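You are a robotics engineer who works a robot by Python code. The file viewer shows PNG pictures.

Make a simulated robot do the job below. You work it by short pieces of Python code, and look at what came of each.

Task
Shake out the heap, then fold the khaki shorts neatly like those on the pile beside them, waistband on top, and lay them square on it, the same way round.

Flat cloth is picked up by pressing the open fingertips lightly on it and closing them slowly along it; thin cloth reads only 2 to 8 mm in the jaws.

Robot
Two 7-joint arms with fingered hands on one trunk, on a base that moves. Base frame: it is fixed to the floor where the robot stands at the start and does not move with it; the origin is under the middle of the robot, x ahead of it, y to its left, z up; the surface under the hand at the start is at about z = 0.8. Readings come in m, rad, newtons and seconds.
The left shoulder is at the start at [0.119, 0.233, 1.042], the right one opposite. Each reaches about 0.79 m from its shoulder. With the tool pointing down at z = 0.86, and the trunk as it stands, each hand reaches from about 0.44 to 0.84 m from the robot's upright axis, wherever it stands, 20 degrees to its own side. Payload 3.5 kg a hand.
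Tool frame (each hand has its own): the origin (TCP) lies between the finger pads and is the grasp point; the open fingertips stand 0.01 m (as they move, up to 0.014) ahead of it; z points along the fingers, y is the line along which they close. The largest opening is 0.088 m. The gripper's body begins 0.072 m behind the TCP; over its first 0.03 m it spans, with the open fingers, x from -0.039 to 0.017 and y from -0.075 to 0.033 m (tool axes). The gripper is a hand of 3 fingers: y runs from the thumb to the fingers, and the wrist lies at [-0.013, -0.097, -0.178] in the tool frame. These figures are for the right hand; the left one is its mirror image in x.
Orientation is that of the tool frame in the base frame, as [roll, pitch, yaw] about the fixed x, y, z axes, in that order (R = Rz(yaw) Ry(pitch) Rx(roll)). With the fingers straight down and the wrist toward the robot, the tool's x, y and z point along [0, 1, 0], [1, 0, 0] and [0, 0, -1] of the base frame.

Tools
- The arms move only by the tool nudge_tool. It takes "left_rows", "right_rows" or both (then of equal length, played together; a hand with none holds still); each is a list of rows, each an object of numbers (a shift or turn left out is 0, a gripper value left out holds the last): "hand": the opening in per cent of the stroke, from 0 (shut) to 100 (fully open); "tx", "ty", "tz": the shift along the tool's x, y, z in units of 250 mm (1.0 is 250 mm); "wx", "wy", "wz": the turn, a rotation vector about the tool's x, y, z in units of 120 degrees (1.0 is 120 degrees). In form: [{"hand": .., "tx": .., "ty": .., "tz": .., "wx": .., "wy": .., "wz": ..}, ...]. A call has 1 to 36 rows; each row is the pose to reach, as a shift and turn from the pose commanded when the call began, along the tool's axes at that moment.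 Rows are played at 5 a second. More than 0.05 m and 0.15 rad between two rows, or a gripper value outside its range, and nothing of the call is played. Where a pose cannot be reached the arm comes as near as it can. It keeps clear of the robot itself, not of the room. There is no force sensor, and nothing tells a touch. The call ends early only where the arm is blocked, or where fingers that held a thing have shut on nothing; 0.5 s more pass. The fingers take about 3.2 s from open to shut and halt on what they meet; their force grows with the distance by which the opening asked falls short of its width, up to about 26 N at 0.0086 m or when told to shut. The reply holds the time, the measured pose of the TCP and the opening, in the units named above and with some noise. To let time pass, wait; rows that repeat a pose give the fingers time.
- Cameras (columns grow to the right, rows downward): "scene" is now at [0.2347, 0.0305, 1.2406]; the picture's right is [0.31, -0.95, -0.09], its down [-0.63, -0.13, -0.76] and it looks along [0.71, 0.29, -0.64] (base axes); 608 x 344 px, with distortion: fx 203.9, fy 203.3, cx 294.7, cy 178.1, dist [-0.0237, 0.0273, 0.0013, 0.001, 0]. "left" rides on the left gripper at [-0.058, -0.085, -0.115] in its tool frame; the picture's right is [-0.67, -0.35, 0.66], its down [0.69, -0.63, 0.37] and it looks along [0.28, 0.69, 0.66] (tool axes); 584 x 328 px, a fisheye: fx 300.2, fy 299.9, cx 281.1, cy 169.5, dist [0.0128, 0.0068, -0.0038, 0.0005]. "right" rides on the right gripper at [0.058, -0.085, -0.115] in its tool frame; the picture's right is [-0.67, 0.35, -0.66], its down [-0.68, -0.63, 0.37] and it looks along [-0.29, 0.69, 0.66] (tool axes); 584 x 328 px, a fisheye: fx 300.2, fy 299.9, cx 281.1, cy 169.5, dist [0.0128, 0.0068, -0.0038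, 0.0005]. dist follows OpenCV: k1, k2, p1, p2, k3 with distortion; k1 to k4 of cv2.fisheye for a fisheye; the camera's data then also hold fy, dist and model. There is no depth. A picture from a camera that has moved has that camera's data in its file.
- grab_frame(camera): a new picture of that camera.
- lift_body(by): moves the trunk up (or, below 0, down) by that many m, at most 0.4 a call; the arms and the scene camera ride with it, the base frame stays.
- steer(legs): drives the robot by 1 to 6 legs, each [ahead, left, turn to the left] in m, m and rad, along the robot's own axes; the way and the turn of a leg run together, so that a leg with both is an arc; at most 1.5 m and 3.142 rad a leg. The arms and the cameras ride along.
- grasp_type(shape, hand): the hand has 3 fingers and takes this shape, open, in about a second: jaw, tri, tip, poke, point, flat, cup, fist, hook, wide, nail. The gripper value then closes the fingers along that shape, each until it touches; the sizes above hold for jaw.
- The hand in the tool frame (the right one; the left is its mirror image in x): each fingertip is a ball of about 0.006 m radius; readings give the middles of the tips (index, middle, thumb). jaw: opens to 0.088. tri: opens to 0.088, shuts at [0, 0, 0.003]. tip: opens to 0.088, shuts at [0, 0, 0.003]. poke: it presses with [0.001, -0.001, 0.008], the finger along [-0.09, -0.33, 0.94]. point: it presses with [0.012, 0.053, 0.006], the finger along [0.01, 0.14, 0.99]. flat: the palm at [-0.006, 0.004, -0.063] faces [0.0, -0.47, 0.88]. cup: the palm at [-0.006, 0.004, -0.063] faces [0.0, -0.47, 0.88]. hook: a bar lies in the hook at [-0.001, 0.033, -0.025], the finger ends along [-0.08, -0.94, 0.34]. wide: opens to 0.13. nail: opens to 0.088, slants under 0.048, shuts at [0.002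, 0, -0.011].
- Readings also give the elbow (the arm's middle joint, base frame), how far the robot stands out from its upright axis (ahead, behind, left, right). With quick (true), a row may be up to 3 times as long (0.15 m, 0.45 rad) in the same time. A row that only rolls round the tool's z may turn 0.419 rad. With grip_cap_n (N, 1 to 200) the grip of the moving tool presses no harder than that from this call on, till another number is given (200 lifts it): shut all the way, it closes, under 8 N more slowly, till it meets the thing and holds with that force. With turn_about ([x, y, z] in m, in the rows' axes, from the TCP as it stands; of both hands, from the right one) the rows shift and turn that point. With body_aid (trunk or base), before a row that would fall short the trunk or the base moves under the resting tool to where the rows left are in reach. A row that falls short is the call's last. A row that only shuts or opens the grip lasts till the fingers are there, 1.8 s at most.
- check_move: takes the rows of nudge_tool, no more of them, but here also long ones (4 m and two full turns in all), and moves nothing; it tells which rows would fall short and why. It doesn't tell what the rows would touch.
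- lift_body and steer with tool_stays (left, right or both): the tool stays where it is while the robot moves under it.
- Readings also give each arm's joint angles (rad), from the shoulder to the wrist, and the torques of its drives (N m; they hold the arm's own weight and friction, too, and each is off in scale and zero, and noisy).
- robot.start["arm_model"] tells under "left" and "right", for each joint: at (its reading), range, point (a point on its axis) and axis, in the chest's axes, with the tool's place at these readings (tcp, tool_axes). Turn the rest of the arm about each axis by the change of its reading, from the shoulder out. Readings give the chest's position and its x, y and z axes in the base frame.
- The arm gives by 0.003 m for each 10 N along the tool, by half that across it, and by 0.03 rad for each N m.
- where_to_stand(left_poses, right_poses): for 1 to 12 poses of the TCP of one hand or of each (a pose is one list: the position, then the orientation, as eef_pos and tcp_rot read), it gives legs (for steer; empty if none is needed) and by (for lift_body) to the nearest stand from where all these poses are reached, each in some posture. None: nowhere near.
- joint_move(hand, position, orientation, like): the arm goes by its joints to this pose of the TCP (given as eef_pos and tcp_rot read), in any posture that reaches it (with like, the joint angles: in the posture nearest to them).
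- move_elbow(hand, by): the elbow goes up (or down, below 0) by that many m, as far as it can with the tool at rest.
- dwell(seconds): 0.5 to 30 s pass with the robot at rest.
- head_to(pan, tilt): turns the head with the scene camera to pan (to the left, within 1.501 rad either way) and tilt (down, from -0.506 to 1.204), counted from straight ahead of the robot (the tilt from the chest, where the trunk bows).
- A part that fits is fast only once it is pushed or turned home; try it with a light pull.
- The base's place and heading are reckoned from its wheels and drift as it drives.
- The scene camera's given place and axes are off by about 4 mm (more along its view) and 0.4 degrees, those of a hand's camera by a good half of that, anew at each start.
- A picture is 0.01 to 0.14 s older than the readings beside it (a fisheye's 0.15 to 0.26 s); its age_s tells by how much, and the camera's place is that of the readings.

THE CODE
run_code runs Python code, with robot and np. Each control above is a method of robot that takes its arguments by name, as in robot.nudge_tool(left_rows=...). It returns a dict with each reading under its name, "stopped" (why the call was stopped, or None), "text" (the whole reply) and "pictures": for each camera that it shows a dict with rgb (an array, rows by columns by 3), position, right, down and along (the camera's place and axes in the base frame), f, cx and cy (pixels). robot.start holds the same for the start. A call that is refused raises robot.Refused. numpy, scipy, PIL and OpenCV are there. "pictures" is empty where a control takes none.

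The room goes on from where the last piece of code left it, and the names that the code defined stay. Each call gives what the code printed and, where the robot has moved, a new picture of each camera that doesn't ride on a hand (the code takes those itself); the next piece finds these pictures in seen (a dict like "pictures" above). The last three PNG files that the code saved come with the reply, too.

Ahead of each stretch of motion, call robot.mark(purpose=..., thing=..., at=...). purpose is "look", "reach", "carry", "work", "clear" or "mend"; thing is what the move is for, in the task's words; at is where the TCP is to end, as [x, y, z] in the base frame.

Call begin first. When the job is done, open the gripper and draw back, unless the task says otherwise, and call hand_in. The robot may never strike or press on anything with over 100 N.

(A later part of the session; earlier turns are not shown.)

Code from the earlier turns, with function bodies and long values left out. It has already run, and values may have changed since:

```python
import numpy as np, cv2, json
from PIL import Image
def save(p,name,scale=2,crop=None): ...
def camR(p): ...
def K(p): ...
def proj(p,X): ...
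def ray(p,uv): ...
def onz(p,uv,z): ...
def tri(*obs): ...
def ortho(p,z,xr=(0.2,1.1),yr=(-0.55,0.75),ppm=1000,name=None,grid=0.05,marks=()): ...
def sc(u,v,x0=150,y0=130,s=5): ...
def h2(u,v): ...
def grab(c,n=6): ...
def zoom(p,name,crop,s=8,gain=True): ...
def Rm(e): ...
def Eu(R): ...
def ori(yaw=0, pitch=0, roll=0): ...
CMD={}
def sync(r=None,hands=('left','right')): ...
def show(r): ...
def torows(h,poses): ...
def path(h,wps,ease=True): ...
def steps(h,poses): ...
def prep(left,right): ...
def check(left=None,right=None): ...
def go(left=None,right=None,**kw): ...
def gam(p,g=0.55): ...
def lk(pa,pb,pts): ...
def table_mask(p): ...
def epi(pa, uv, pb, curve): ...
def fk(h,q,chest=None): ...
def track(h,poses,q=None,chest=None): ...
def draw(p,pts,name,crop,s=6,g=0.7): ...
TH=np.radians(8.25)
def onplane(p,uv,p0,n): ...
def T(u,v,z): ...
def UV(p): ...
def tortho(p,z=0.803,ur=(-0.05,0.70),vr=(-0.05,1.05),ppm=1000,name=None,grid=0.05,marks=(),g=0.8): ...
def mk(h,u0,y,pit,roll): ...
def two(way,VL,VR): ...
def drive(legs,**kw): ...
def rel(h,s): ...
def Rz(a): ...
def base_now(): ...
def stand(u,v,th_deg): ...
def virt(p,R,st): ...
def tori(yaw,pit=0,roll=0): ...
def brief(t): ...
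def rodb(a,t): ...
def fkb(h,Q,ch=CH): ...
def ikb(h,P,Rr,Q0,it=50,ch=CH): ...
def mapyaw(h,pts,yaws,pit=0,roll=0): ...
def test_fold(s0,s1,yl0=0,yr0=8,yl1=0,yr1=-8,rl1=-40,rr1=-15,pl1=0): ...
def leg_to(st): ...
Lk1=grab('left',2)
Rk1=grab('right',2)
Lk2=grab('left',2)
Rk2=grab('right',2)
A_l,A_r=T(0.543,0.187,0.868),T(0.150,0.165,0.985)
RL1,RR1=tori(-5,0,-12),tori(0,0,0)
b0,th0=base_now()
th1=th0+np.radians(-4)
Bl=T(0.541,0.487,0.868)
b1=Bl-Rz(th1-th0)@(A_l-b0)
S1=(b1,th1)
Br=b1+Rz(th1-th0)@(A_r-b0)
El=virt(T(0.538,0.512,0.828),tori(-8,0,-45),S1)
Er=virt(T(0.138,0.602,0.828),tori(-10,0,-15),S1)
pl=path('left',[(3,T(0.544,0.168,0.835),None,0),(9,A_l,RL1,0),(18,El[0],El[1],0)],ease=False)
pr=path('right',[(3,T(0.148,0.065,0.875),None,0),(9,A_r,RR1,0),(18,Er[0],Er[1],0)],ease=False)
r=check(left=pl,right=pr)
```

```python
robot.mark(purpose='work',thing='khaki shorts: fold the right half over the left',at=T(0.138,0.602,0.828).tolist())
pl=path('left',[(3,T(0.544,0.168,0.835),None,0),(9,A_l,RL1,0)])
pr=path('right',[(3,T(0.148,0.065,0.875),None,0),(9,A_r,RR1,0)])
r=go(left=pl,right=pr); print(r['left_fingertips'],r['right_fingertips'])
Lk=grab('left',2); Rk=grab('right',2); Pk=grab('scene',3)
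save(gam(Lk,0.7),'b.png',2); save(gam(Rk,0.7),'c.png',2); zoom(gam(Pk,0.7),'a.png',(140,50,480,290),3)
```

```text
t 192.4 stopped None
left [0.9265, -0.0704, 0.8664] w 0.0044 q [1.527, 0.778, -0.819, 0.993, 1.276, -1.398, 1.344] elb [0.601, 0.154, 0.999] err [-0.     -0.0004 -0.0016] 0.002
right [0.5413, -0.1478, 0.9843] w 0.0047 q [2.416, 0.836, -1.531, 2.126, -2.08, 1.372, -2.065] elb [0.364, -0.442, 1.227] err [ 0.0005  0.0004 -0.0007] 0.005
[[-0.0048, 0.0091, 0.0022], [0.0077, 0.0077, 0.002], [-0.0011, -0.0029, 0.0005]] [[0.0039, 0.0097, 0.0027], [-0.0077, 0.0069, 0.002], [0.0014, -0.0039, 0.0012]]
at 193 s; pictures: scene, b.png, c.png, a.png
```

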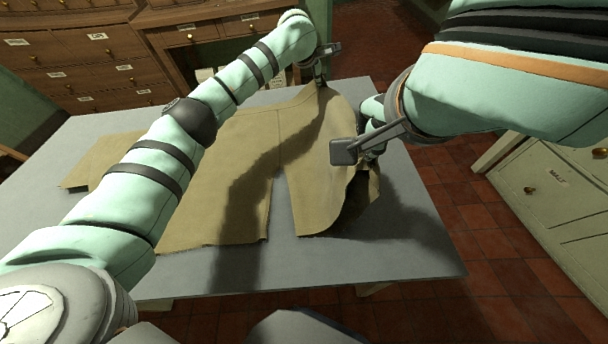

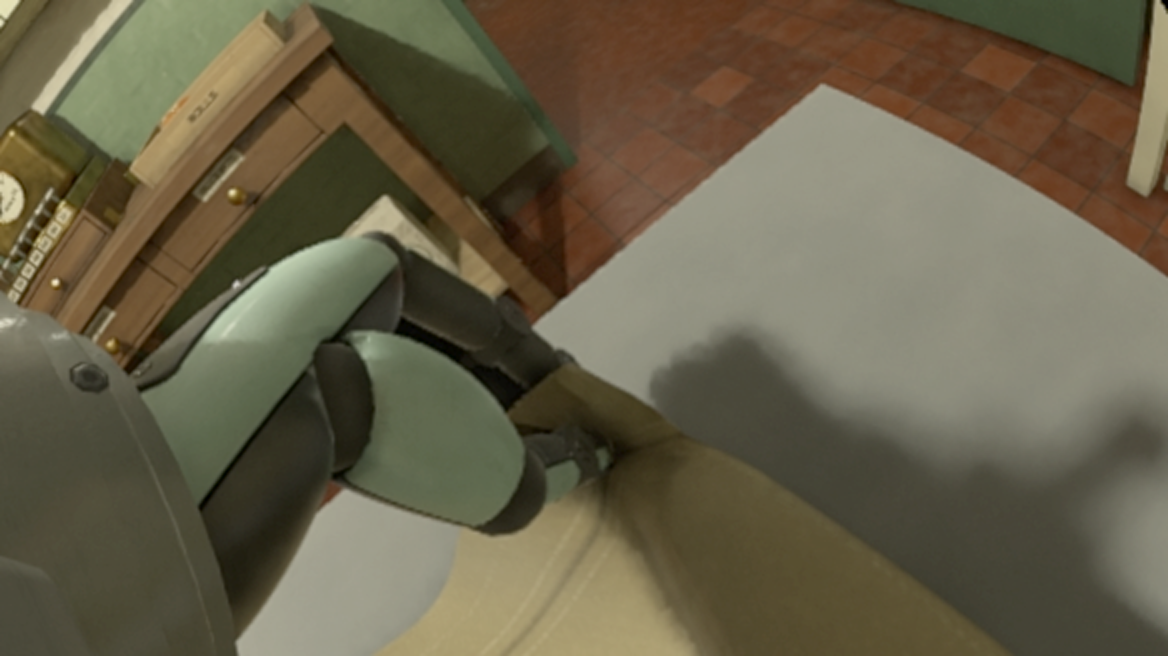

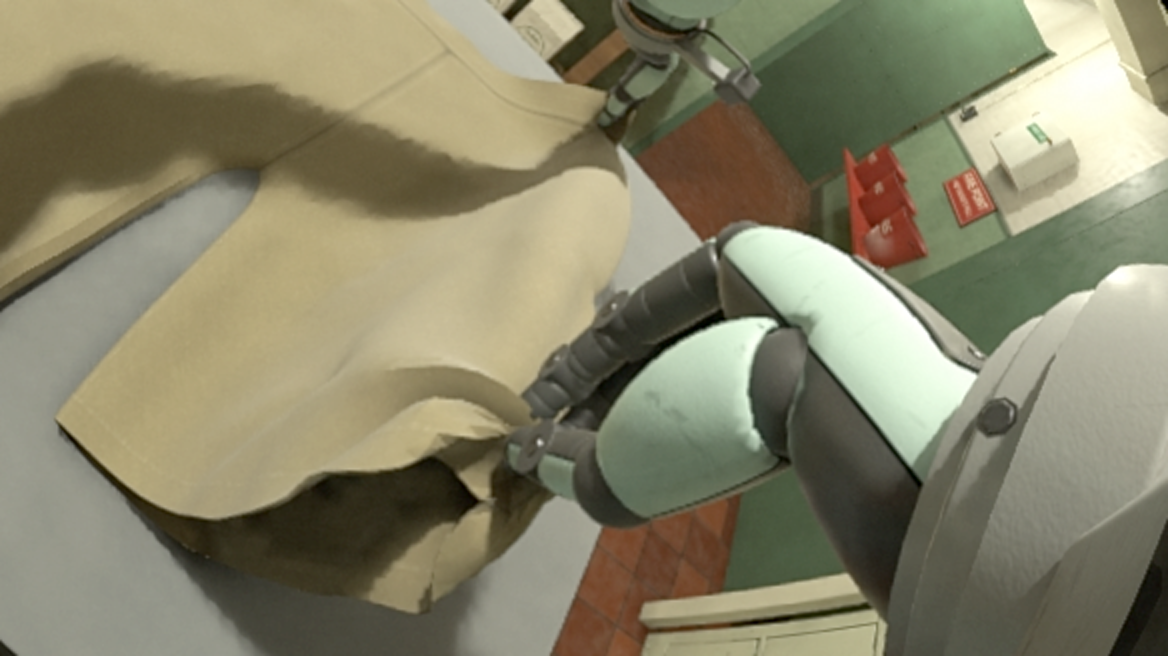

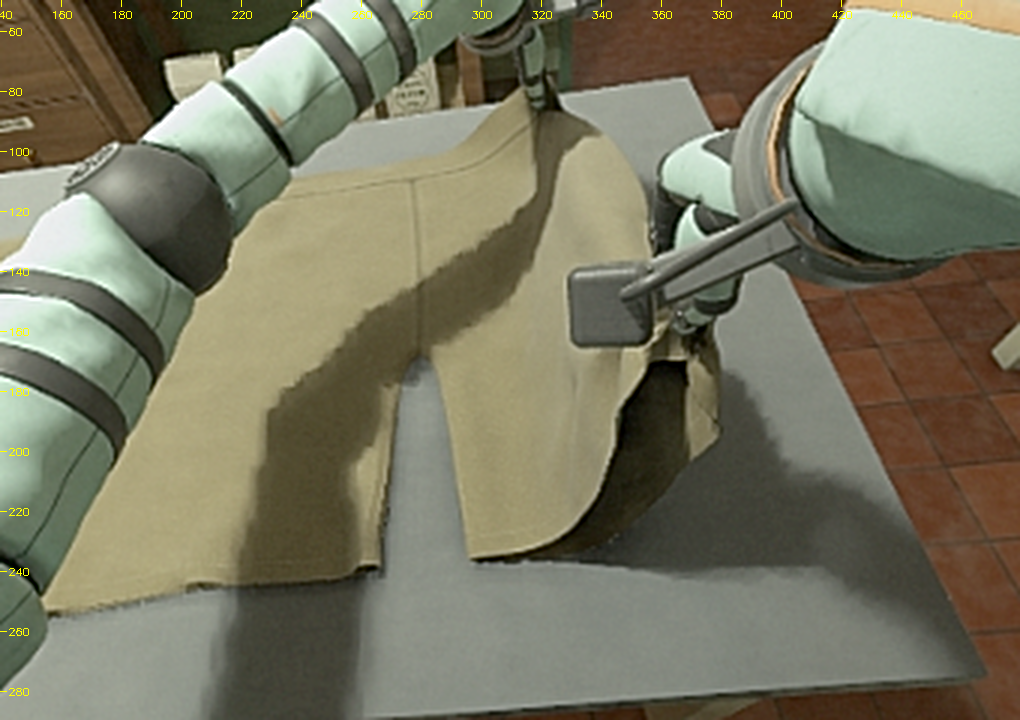

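```python
b0,th0=base_now(); th1=th0+np.radians(-3); Bl=T(0.541,0.483,0.868)
b1=Bl-Rz(th1-th0)@(CMD['left'][0]-b0); b1[2]=0; print(UV(b1))
r=drive([leg_to((b1,th1))]); b,th=base_now(); print(UV(b),np.degrees(th-TH),UV(CMD['left'][0]),UV(CMD['right'][0]))
Lk=grab('left',2); Rk=grab('right',2); Pk=grab('scene',3)
save(gam(Lk,0.7),'b.png',2); save(gam(Rk,0.7),'c.png',2); save(gam(Pk,0.7),'a.png',2)
```

```text
[-0.24874991  0.65713726]
t 195.4 stopped None
left [0.8873, 0.2282, 0.8662] w 0.0044 q [1.527, 0.778, -0.819, 0.993, 1.276, -1.398, 1.344] elb [0.573, 0.468, 0.999] err [0. 0. 0.] 0.0
right [0.4988, 0.1698, 0.9841] w 0.0047 q [2.416, 0.834, -1.531, 2.126, -2.08, 1.372, -2.065] elb [0.307, -0.115, 1.226] err [0. 0. 0.] 0.0
[0.0788, 0.2882, -0.367] [0.81, 0.24, 0.42, 0.35]
[-0.24457283  0.66315715] -29.277551081301215 [0.54695076 0.48776429] [0.15409123 0.48571553]
at 196 s; pictures: scene, b.png, c.png, a.png
```

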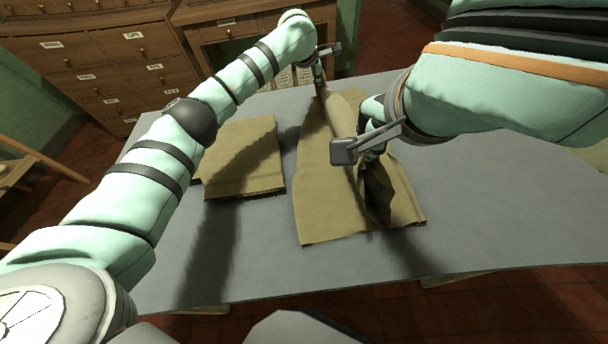

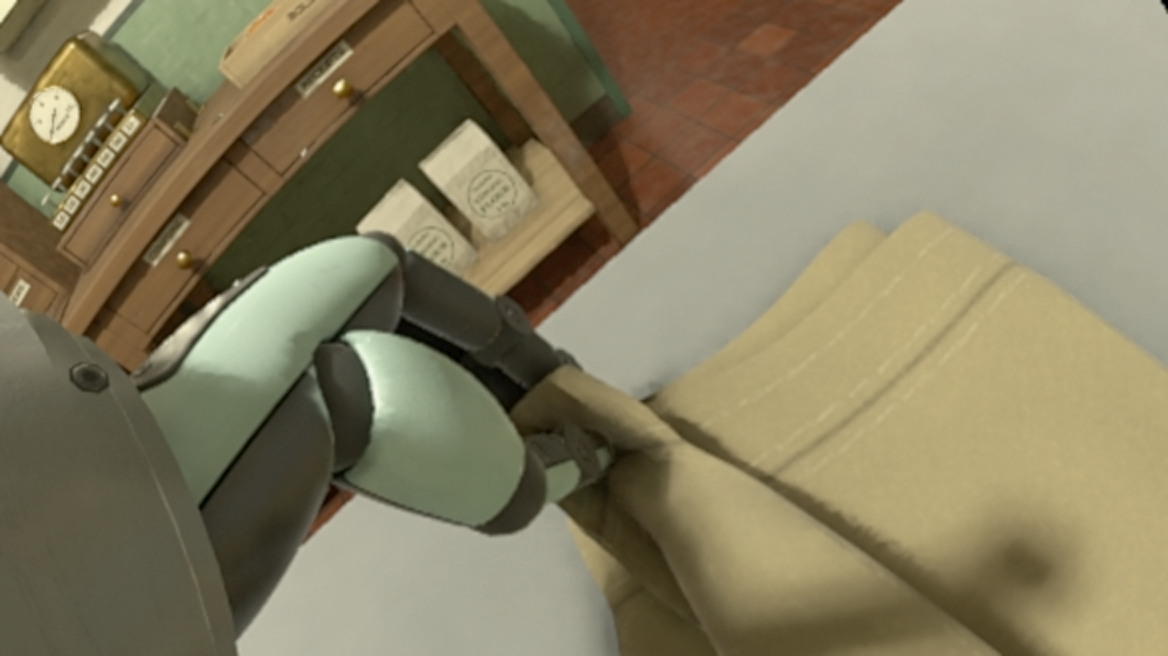

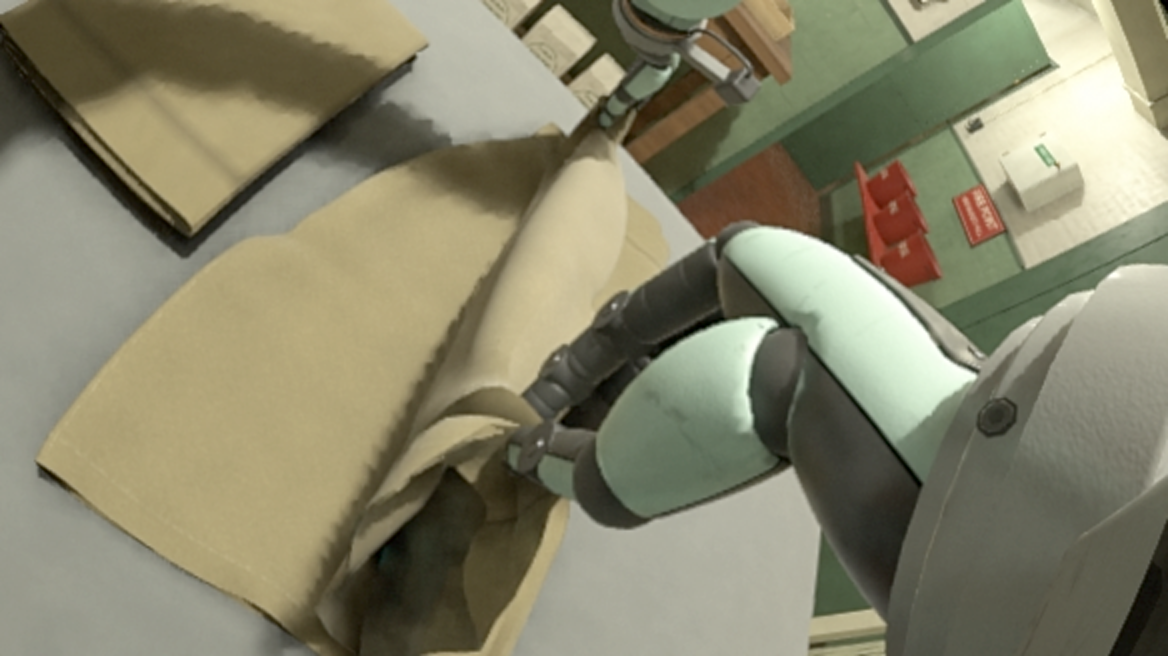

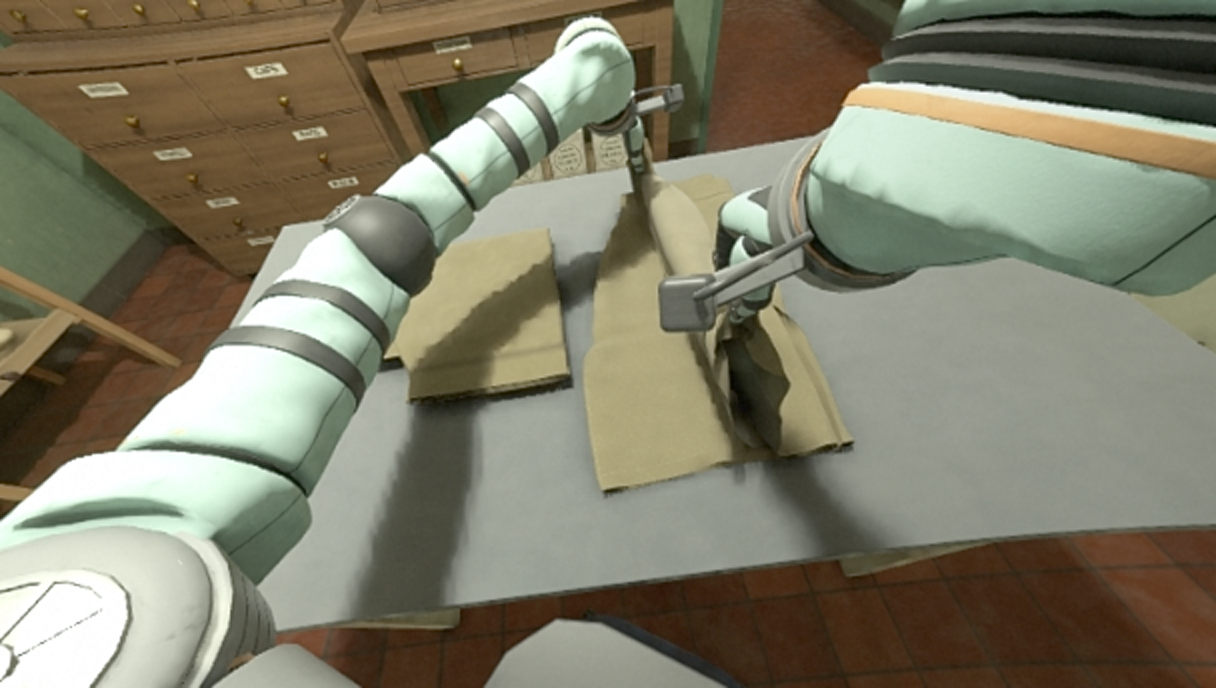

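```python
Pk=grab('scene',6); Lk=grab('left',5); Rk=grab('right',5)
tortho(Pk,name='a.png',ur=(-0.03,0.68),vr=(0.2,1.0),ppm=1500)
tortho(Lk,name='b.png',ur=(0.42,0.68),vr=(0.26,0.6),ppm=3300,grid=0.02)
tortho(Rk,name='c.png',ur=(0.03,0.63),vr=(0.3,0.9),ppm=1700)
```

```text
at 196 s; pictures: a.png, b.png, c.png
```

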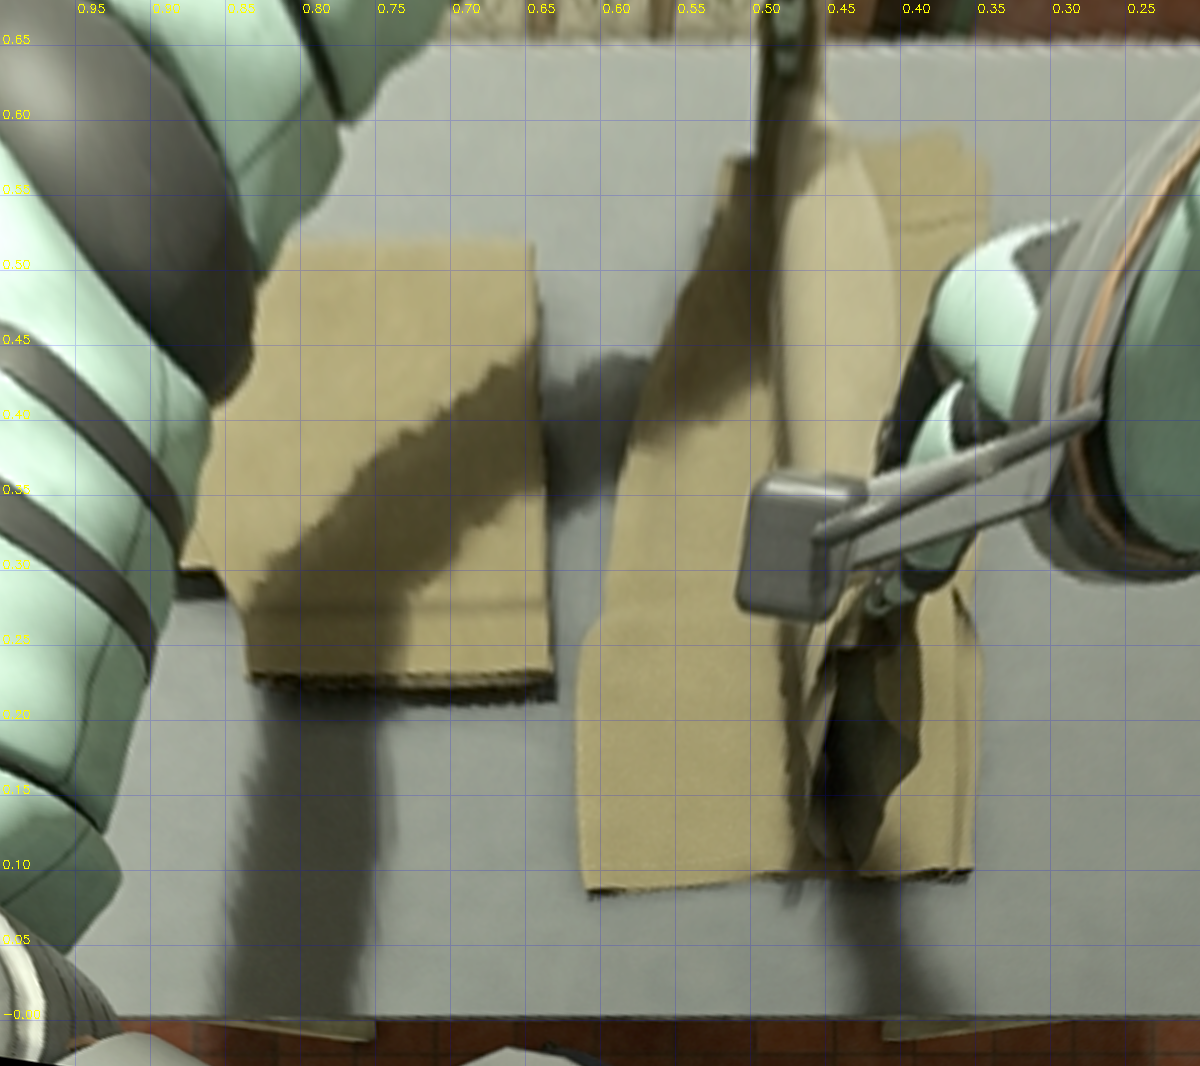

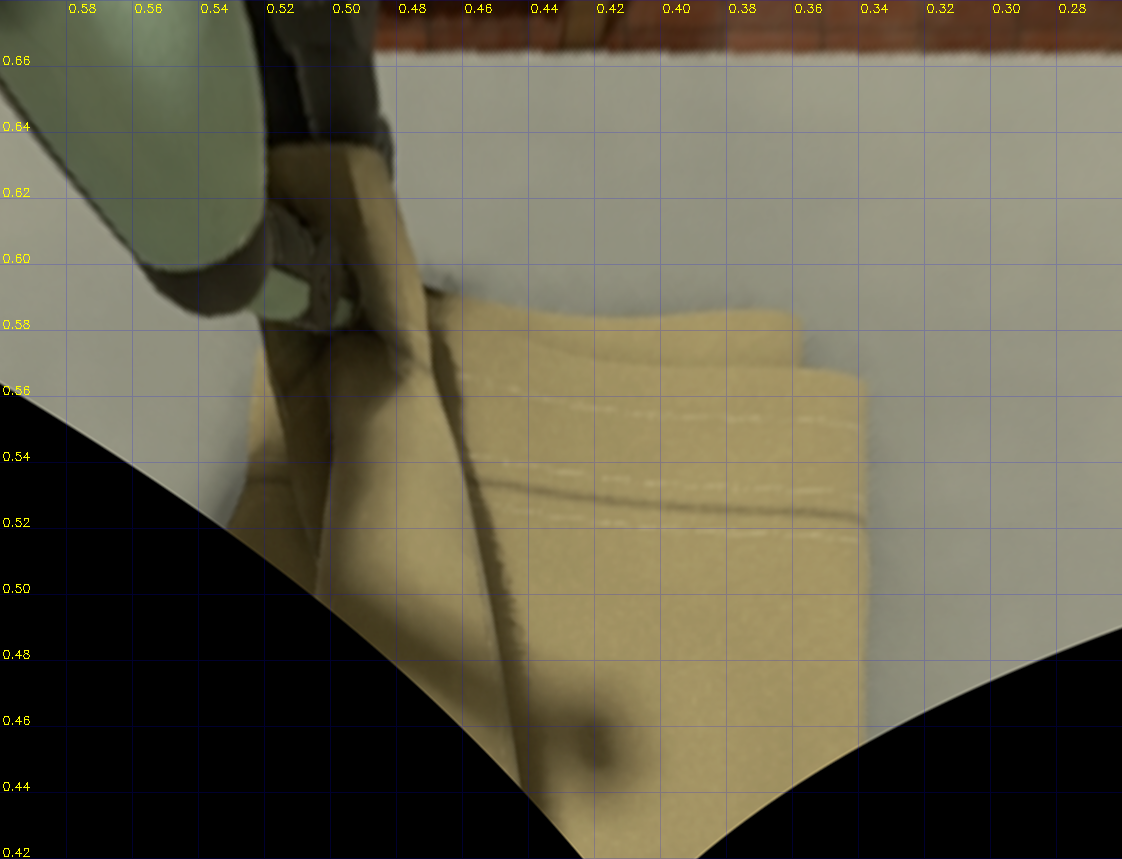

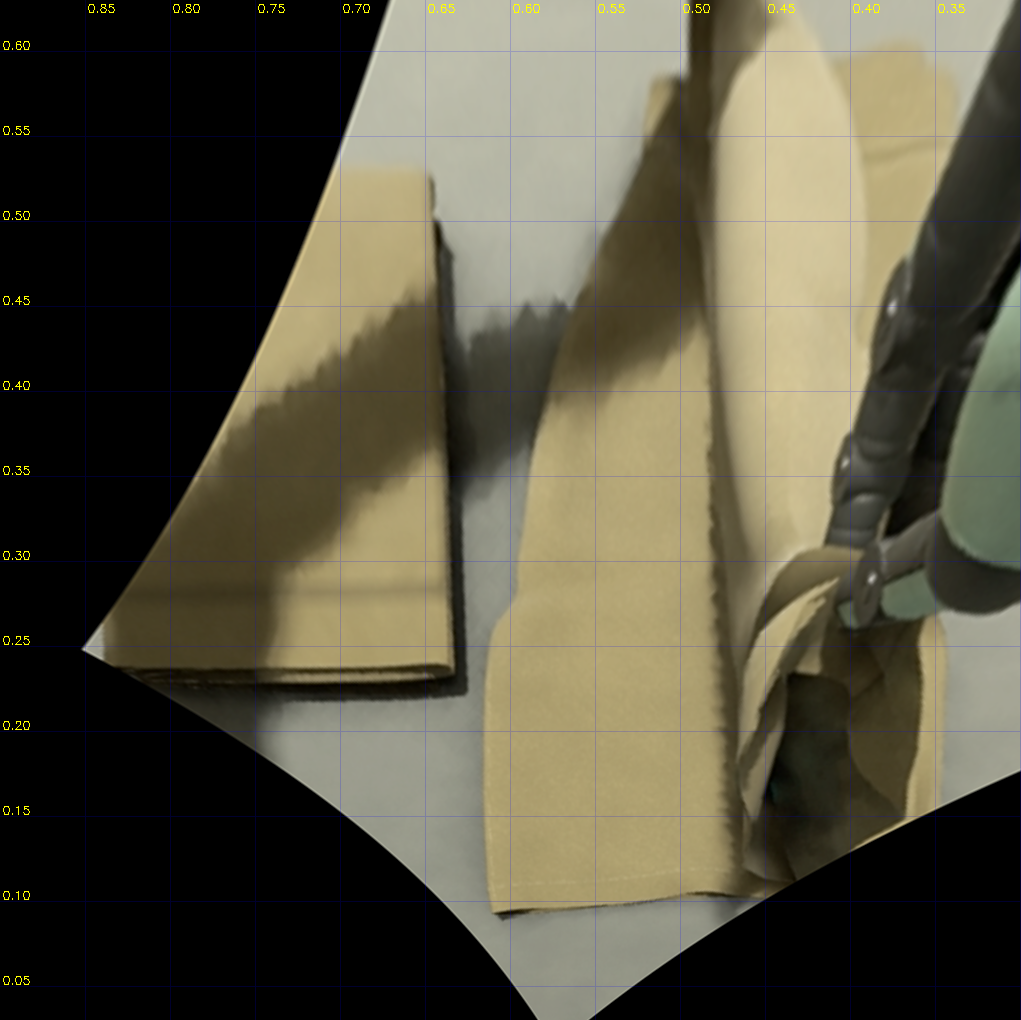

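```python
pl=path('left',[(6,T(0.542,0.503,0.85),tori(-8,0,-32),0),(12,T(0.540,0.512,0.828),tori(-10,0,-50),0)])
pr=path('right',[(6,T(0.142,0.56,0.91),tori(-8,0,-12),0),(12,T(0.136,0.598,0.832),tori(-12,0,-25),0)])
r=check(left=pl,right=pr)
if 'every row' in r['text']:
    r=go(left=pl,right=pr)
    Lk=grab('left',3); Rk=grab('right',3); Pk=grab('scene',4)
    save(gam(Lk,0.7),'b.png',2); save(gam(Rk,0.7),'c.png',2); tortho(Pk,name='a.png',ur=(-0.03,0.68),vr=(0.2,1.0),ppm=1500)
```

```text
{'left': (np.float64(0.0046), 0.063), 'right': (np.float64(0.0208), 0.043)}
right hand would fall short: row 10, 11, 12 (row 10: the arm would meet the robot's body; short by 0.008 m and 0.017 rad; another posture of the arm reaches the last pose; with body_aid the robot looks for a place from which the rows are in reach)
left fingertips at the last pose, as now bent (base frame): [[0.885, 0.246, 0.831], [0.884, 0.255, 0.821], [0.875, 0.251, 0.829]]
right fingertips at the last pose, as now bent (base frame): [[0.474, 0.281, 0.828], [0.471, 0.27, 0.834], [0.461, 0.28, 0.831]]
at 196 s; pictures: scene
```

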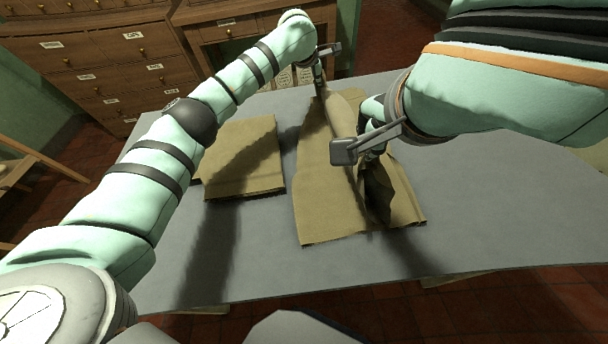

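```python
for yaw,pit,roll in [(-5,0,-15),(0,0,-20),(10,-10,-20),(-10,0,-10),(0,0,-10),(0,0,0)]:
    pr=path('right',[(6,T(0.142,0.56,0.91),tori(yaw/2,pit/2,roll/2),0),(12,T(0.136,0.598,0.832),tori(yaw,pit,roll),0)])
    print(yaw,pit,roll,brief(robot.check_move(left_rows=torows('left',pl),right_rows=torows('right',pr))['text']))
```

```text
-5 0 -15 ['every row is in reach']
0 0 -20 ['every row is in reach']
10 -10 -20 ['every row is in reach']
-10 0 -10 ['every row is in reach']
0 0 -10 ['every row is in reach']
0 0 0 ['every row is in reach']
at 196 s; pictures: scene
```

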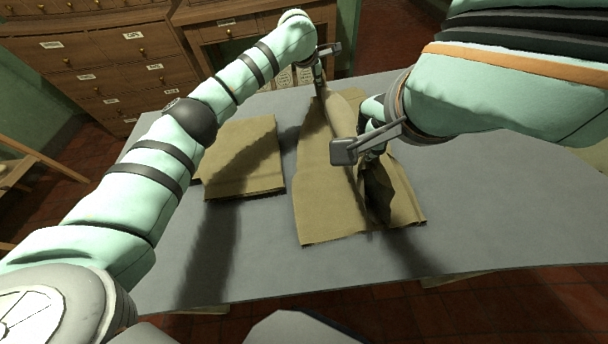

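```python
pr=path('right',[(6,T(0.142,0.56,0.91),tori(0,0,-10),0),(12,T(0.136,0.598,0.832),tori(0,0,-20),0)])
r=go(left=pl,right=pr)
Lk=grab('left',3); Rk=grab('right',3); Pk=grab('scene',4)
save(gam(Lk,0.7),'b.png',2); save(gam(Rk,0.7),'c.png',2); tortho(Pk,name='a.png',ur=(-0.03,0.68),vr=(0.2,1.0),ppm=1500)
```

```text
t 199.3 stopped None
left [0.8762, 0.2521, 0.8287] w 0.0044 q [1.103, 0.894, -0.524, 1.164, 1.503, -0.778, 1.031] elb [0.538, 0.553, 0.92] err [-0.0007  0.0009  0.0007] 0.004
right [0.4649, 0.2782, 0.8328] w 0.0047 q [2.21, 0.126, -1.574, 1.923, -2.653, 1.932, -2.065] elb [0.4, 0.053, 1.12] err [ 0.0001 -0.0001  0.0008] 0.005
at 199 s; pictures: scene, b.png, c.png, a.png
```

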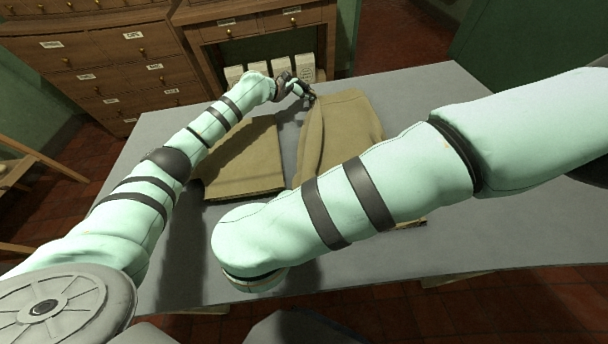

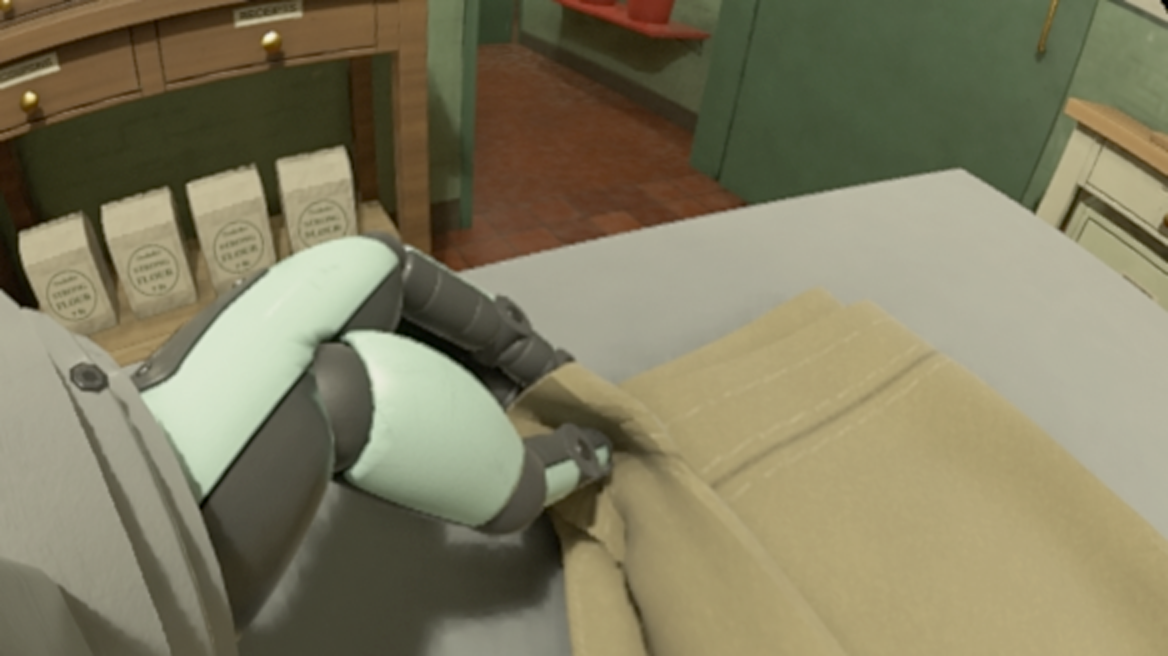

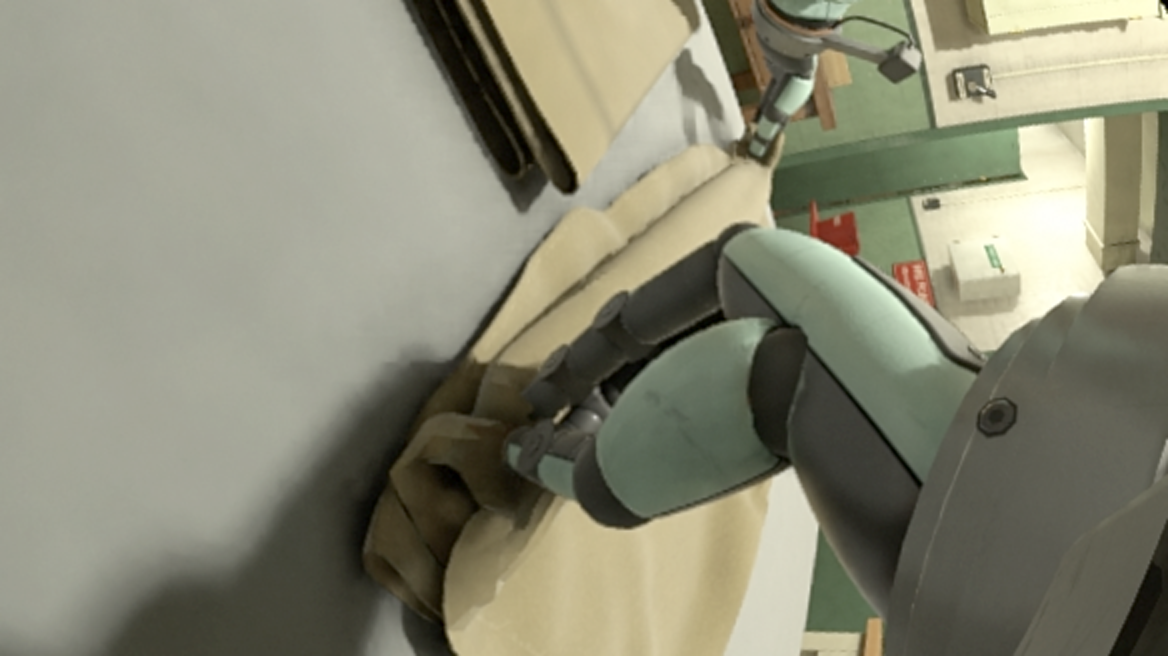

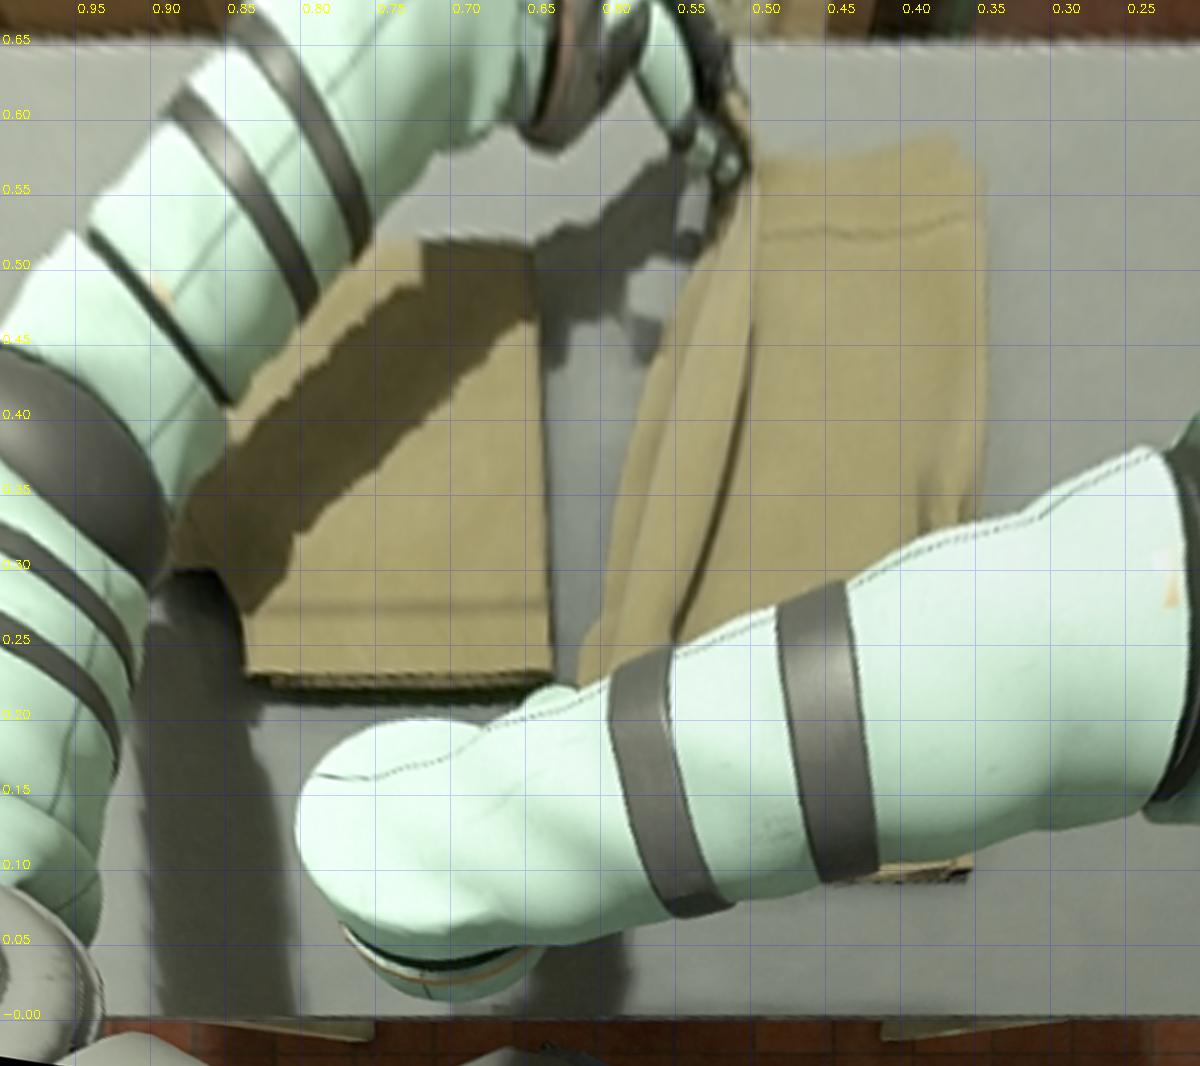

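```python
pl=path('left',[(7,T(0.540,0.514,0.829),None,50),(11,T(0.540,0.555,0.842),None,58),(17,T(0.53,0.60,0.93),tori(-12,5,-30),60)],ease=False)
pr=path('right',[(7,T(0.136,0.602,0.834),None,55),(11,T(0.136,0.622,0.865),tori(0,0,-12),60),(14,T(0.136,0.60,0.93),tori(0,0,0),60),(22,T(0.15,0.40,1.02),tori(0,10,20),60)],ease=False)
r=check(left=pl,right=pr)
if 'every row' in r['text']:
    robot.mark(purpose='clear',thing='khaki shorts: let go after the first fold',at=pr[-1][0].tolist())
    r=go(left=pl,right=pr)
    Lk=grab('left',3); Rk=grab('right',3); Pk=grab('scene',4)
    save(gam(Lk,0.7),'b.png',2); save(gam(Rk,0.7),'c.png',2); tortho(Pk,name='a.png',ur=(-0.03,0.68),vr=(0.2,1.0),ppm=1500)
```

```text
{'left': (np.float64(0.0218), 0.06), 'right': (np.float64(0.0369), 0.07)}
every row is in reach
left fingertips at the last pose, as now bent (base frame): [[0.862, 0.331, 0.931], [0.861, 0.343, 0.925], [0.853, 0.337, 0.931]]
right fingertips at the last pose, as now bent (base frame): [[0.515, 0.091, 1.02], [0.515, 0.079, 1.017], [0.503, 0.086, 1.019]]
t 205.3 stopped None
left [0.8536, 0.3379, 0.9296] w 0.052 q [1.192, 1.225, -0.541, 1.452, 1.546, -1.157, 1.211] elb [0.53, 0.618, 0.997] err [-0.0008  0.0011 -0.0004] 0.004
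right [0.5065, 0.0842, 1.0206] w 0.0512 q [1.758, 1.223, -0.911, 2.234, -2.077, 1.234, -2.337] elb [0.24, -0.241, 1.099] err [-0.0006 -0.0002  0.0006] 0.005
at 205 s; pictures: scene, b.png, c.png, a.png
```

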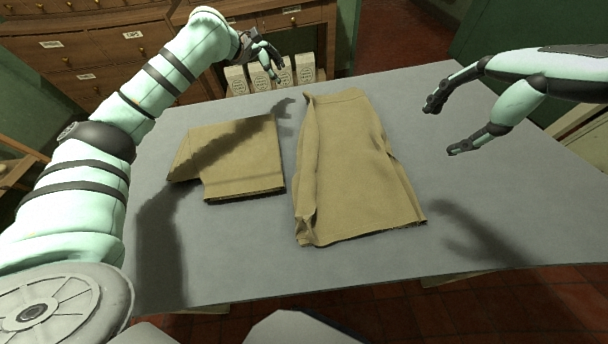

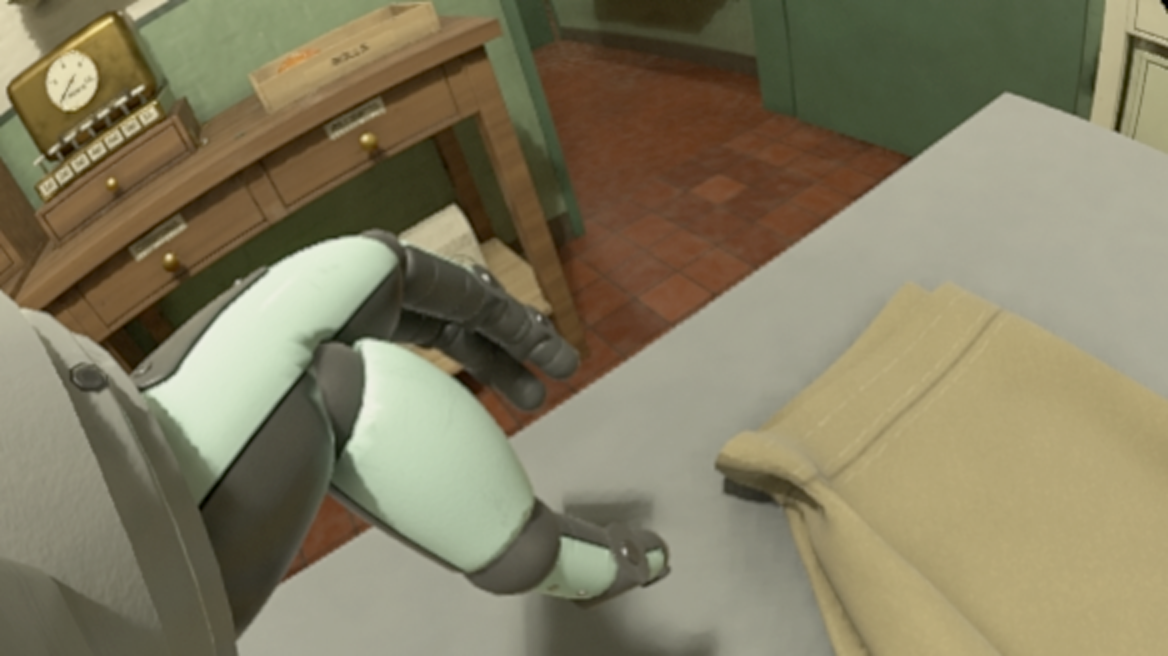

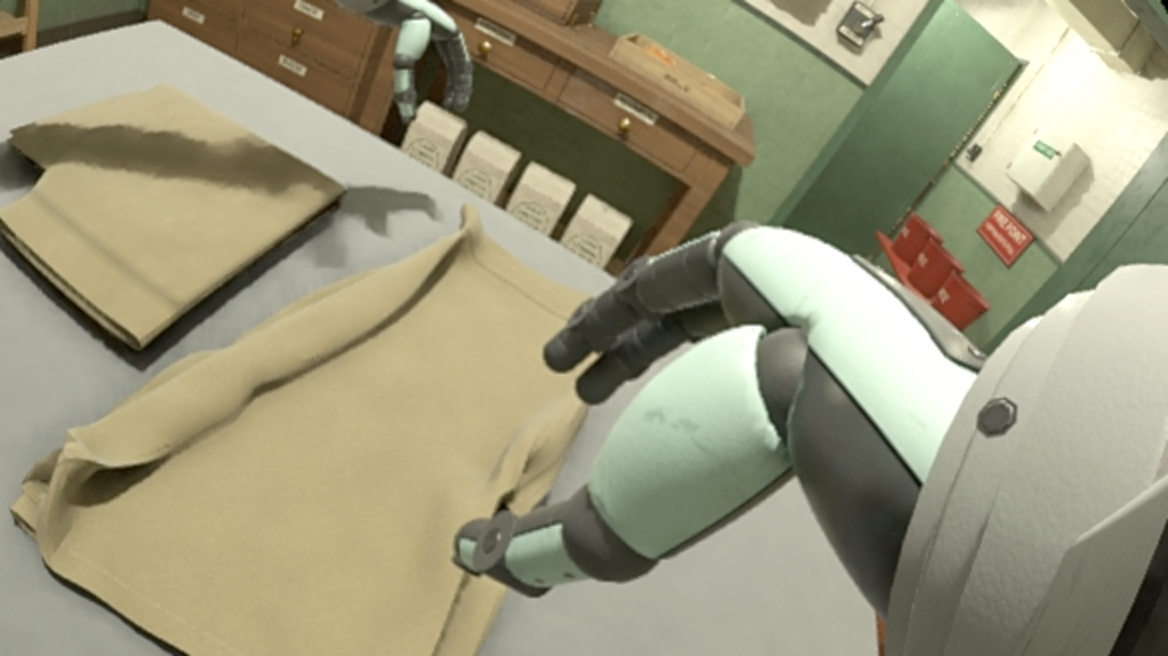

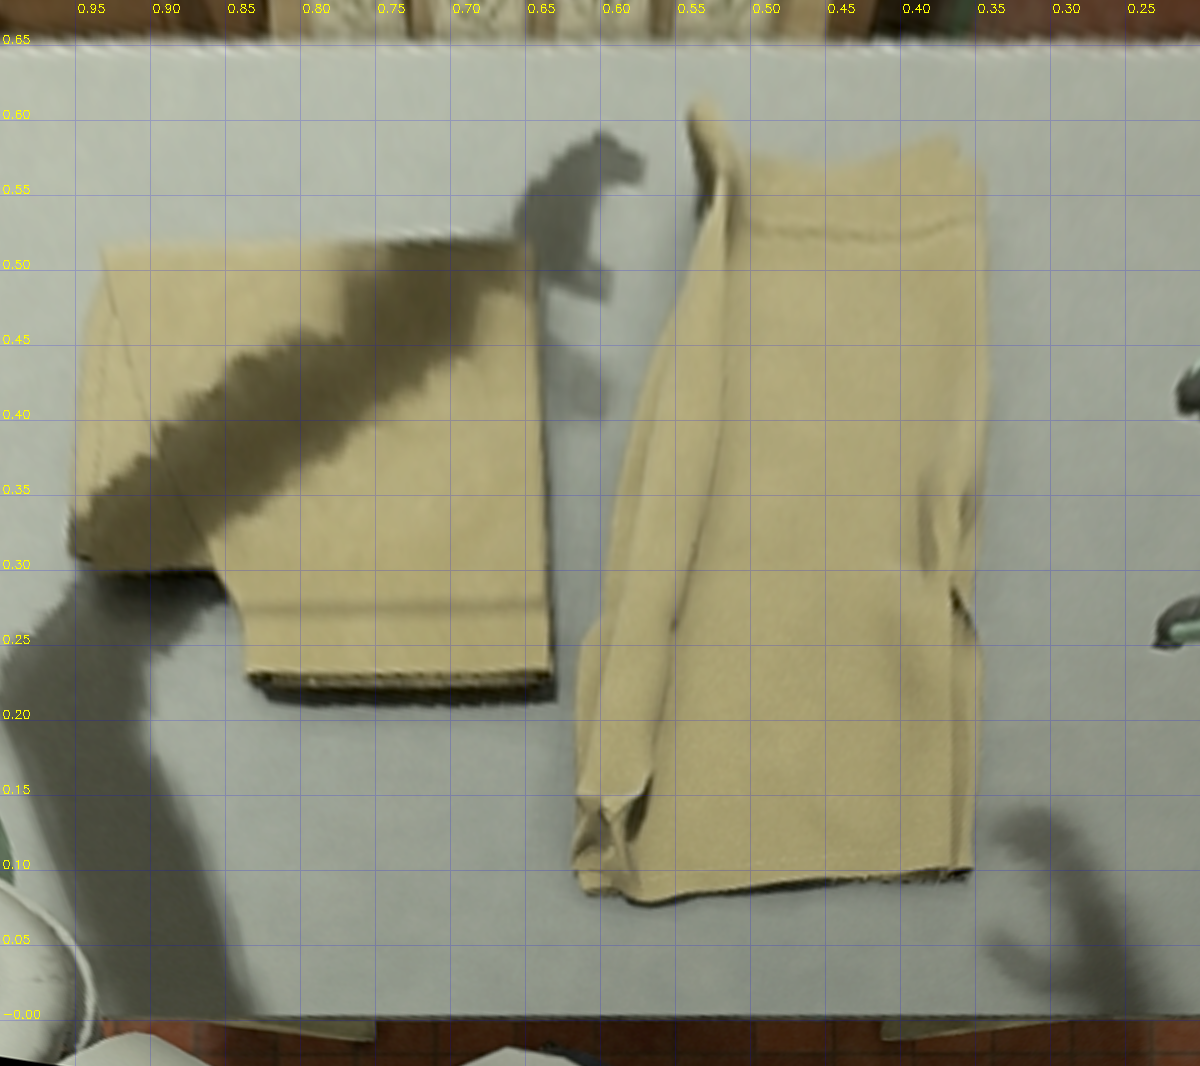

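```python
pl=path('left',[(8,T(0.44,0.50,0.875),tori(-10,0,0),100),(12,T(0.435,0.49,0.821),None,100),(22,T(0.447,0.588,0.817),tori(-18),100),(26,T(0.45,0.605,0.86),None,100),(32,T(0.47,0.63,0.95),tori(-15,10,-15),70)],ease=False)
pr=path('right',[(8,T(0.185,0.51,0.88),tori(-3,0,0),100),(12,T(0.185,0.53,0.821),None,100),(22,T(0.185,0.614,0.817),tori(-3),100),(26,T(0.185,0.62,0.87),None,100),(35,T(0.16,0.42,1.0),tori(0,10,20),70)],ease=False)
r=check(left=pl,right=pr)
```

```text
{'left': (np.float64(0.0256), 0.067), 'right': (np.float64(0.0406), 0.05)}
every row is in reach
left fingertips at the last pose, as now bent (base frame): [[0.821, 0.349, 0.955], [0.823, 0.363, 0.951], [0.758, 0.362, 0.943]]
right fingertips at the last pose, as now bent (base frame): [[0.545, 0.116, 1.005], [0.547, 0.103, 1.0], [0.482, 0.102, 0.993]]
at 205 s; pictures: scene
```

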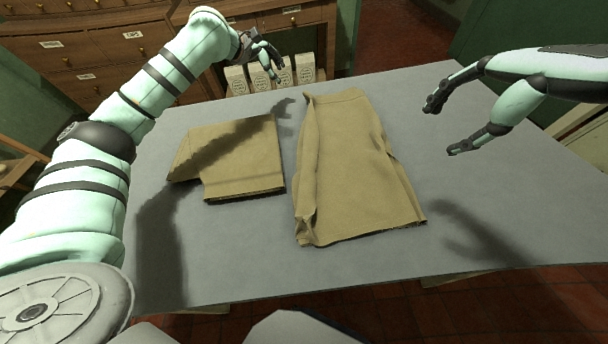

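```python
robot.mark(purpose='mend',thing='khaki shorts: turn the rolled edge out flat',at=T(0.185,0.614,0.817).tolist())
r=go(left=pl[:19],right=pr[:19])
Lk=grab('left',3); Rk=grab('right',3); Pk=grab('scene',4)
save(gam(Lk,0.7),'b.png',2); save(gam(Rk,0.7),'c.png',2); tortho(Pk,name='a.png',ur=(-0.03,0.68),vr=(0.2,1.0),ppm=1500)
```

```text
t 209.6 stopped None
left [0.7727, 0.2838, 0.8172] w 0.0858 q [1.318, 1.075, -0.935, 1.691, 1.3, -1.599, 1.628] elb [0.551, 0.569, 0.987] err [-0.0015  0.0004 -0.0001] 0.002
right [0.5137, 0.2837, 0.8181] w 0.0871 q [2.077, 0.286, -1.599, 1.892, -2.611, 1.51, -1.803] elb [0.403, -0.007, 1.098] err [0.0002 0.0001 0.0008] 0.004
at 210 s; pictures: scene, b.png, c.png, a.png
```

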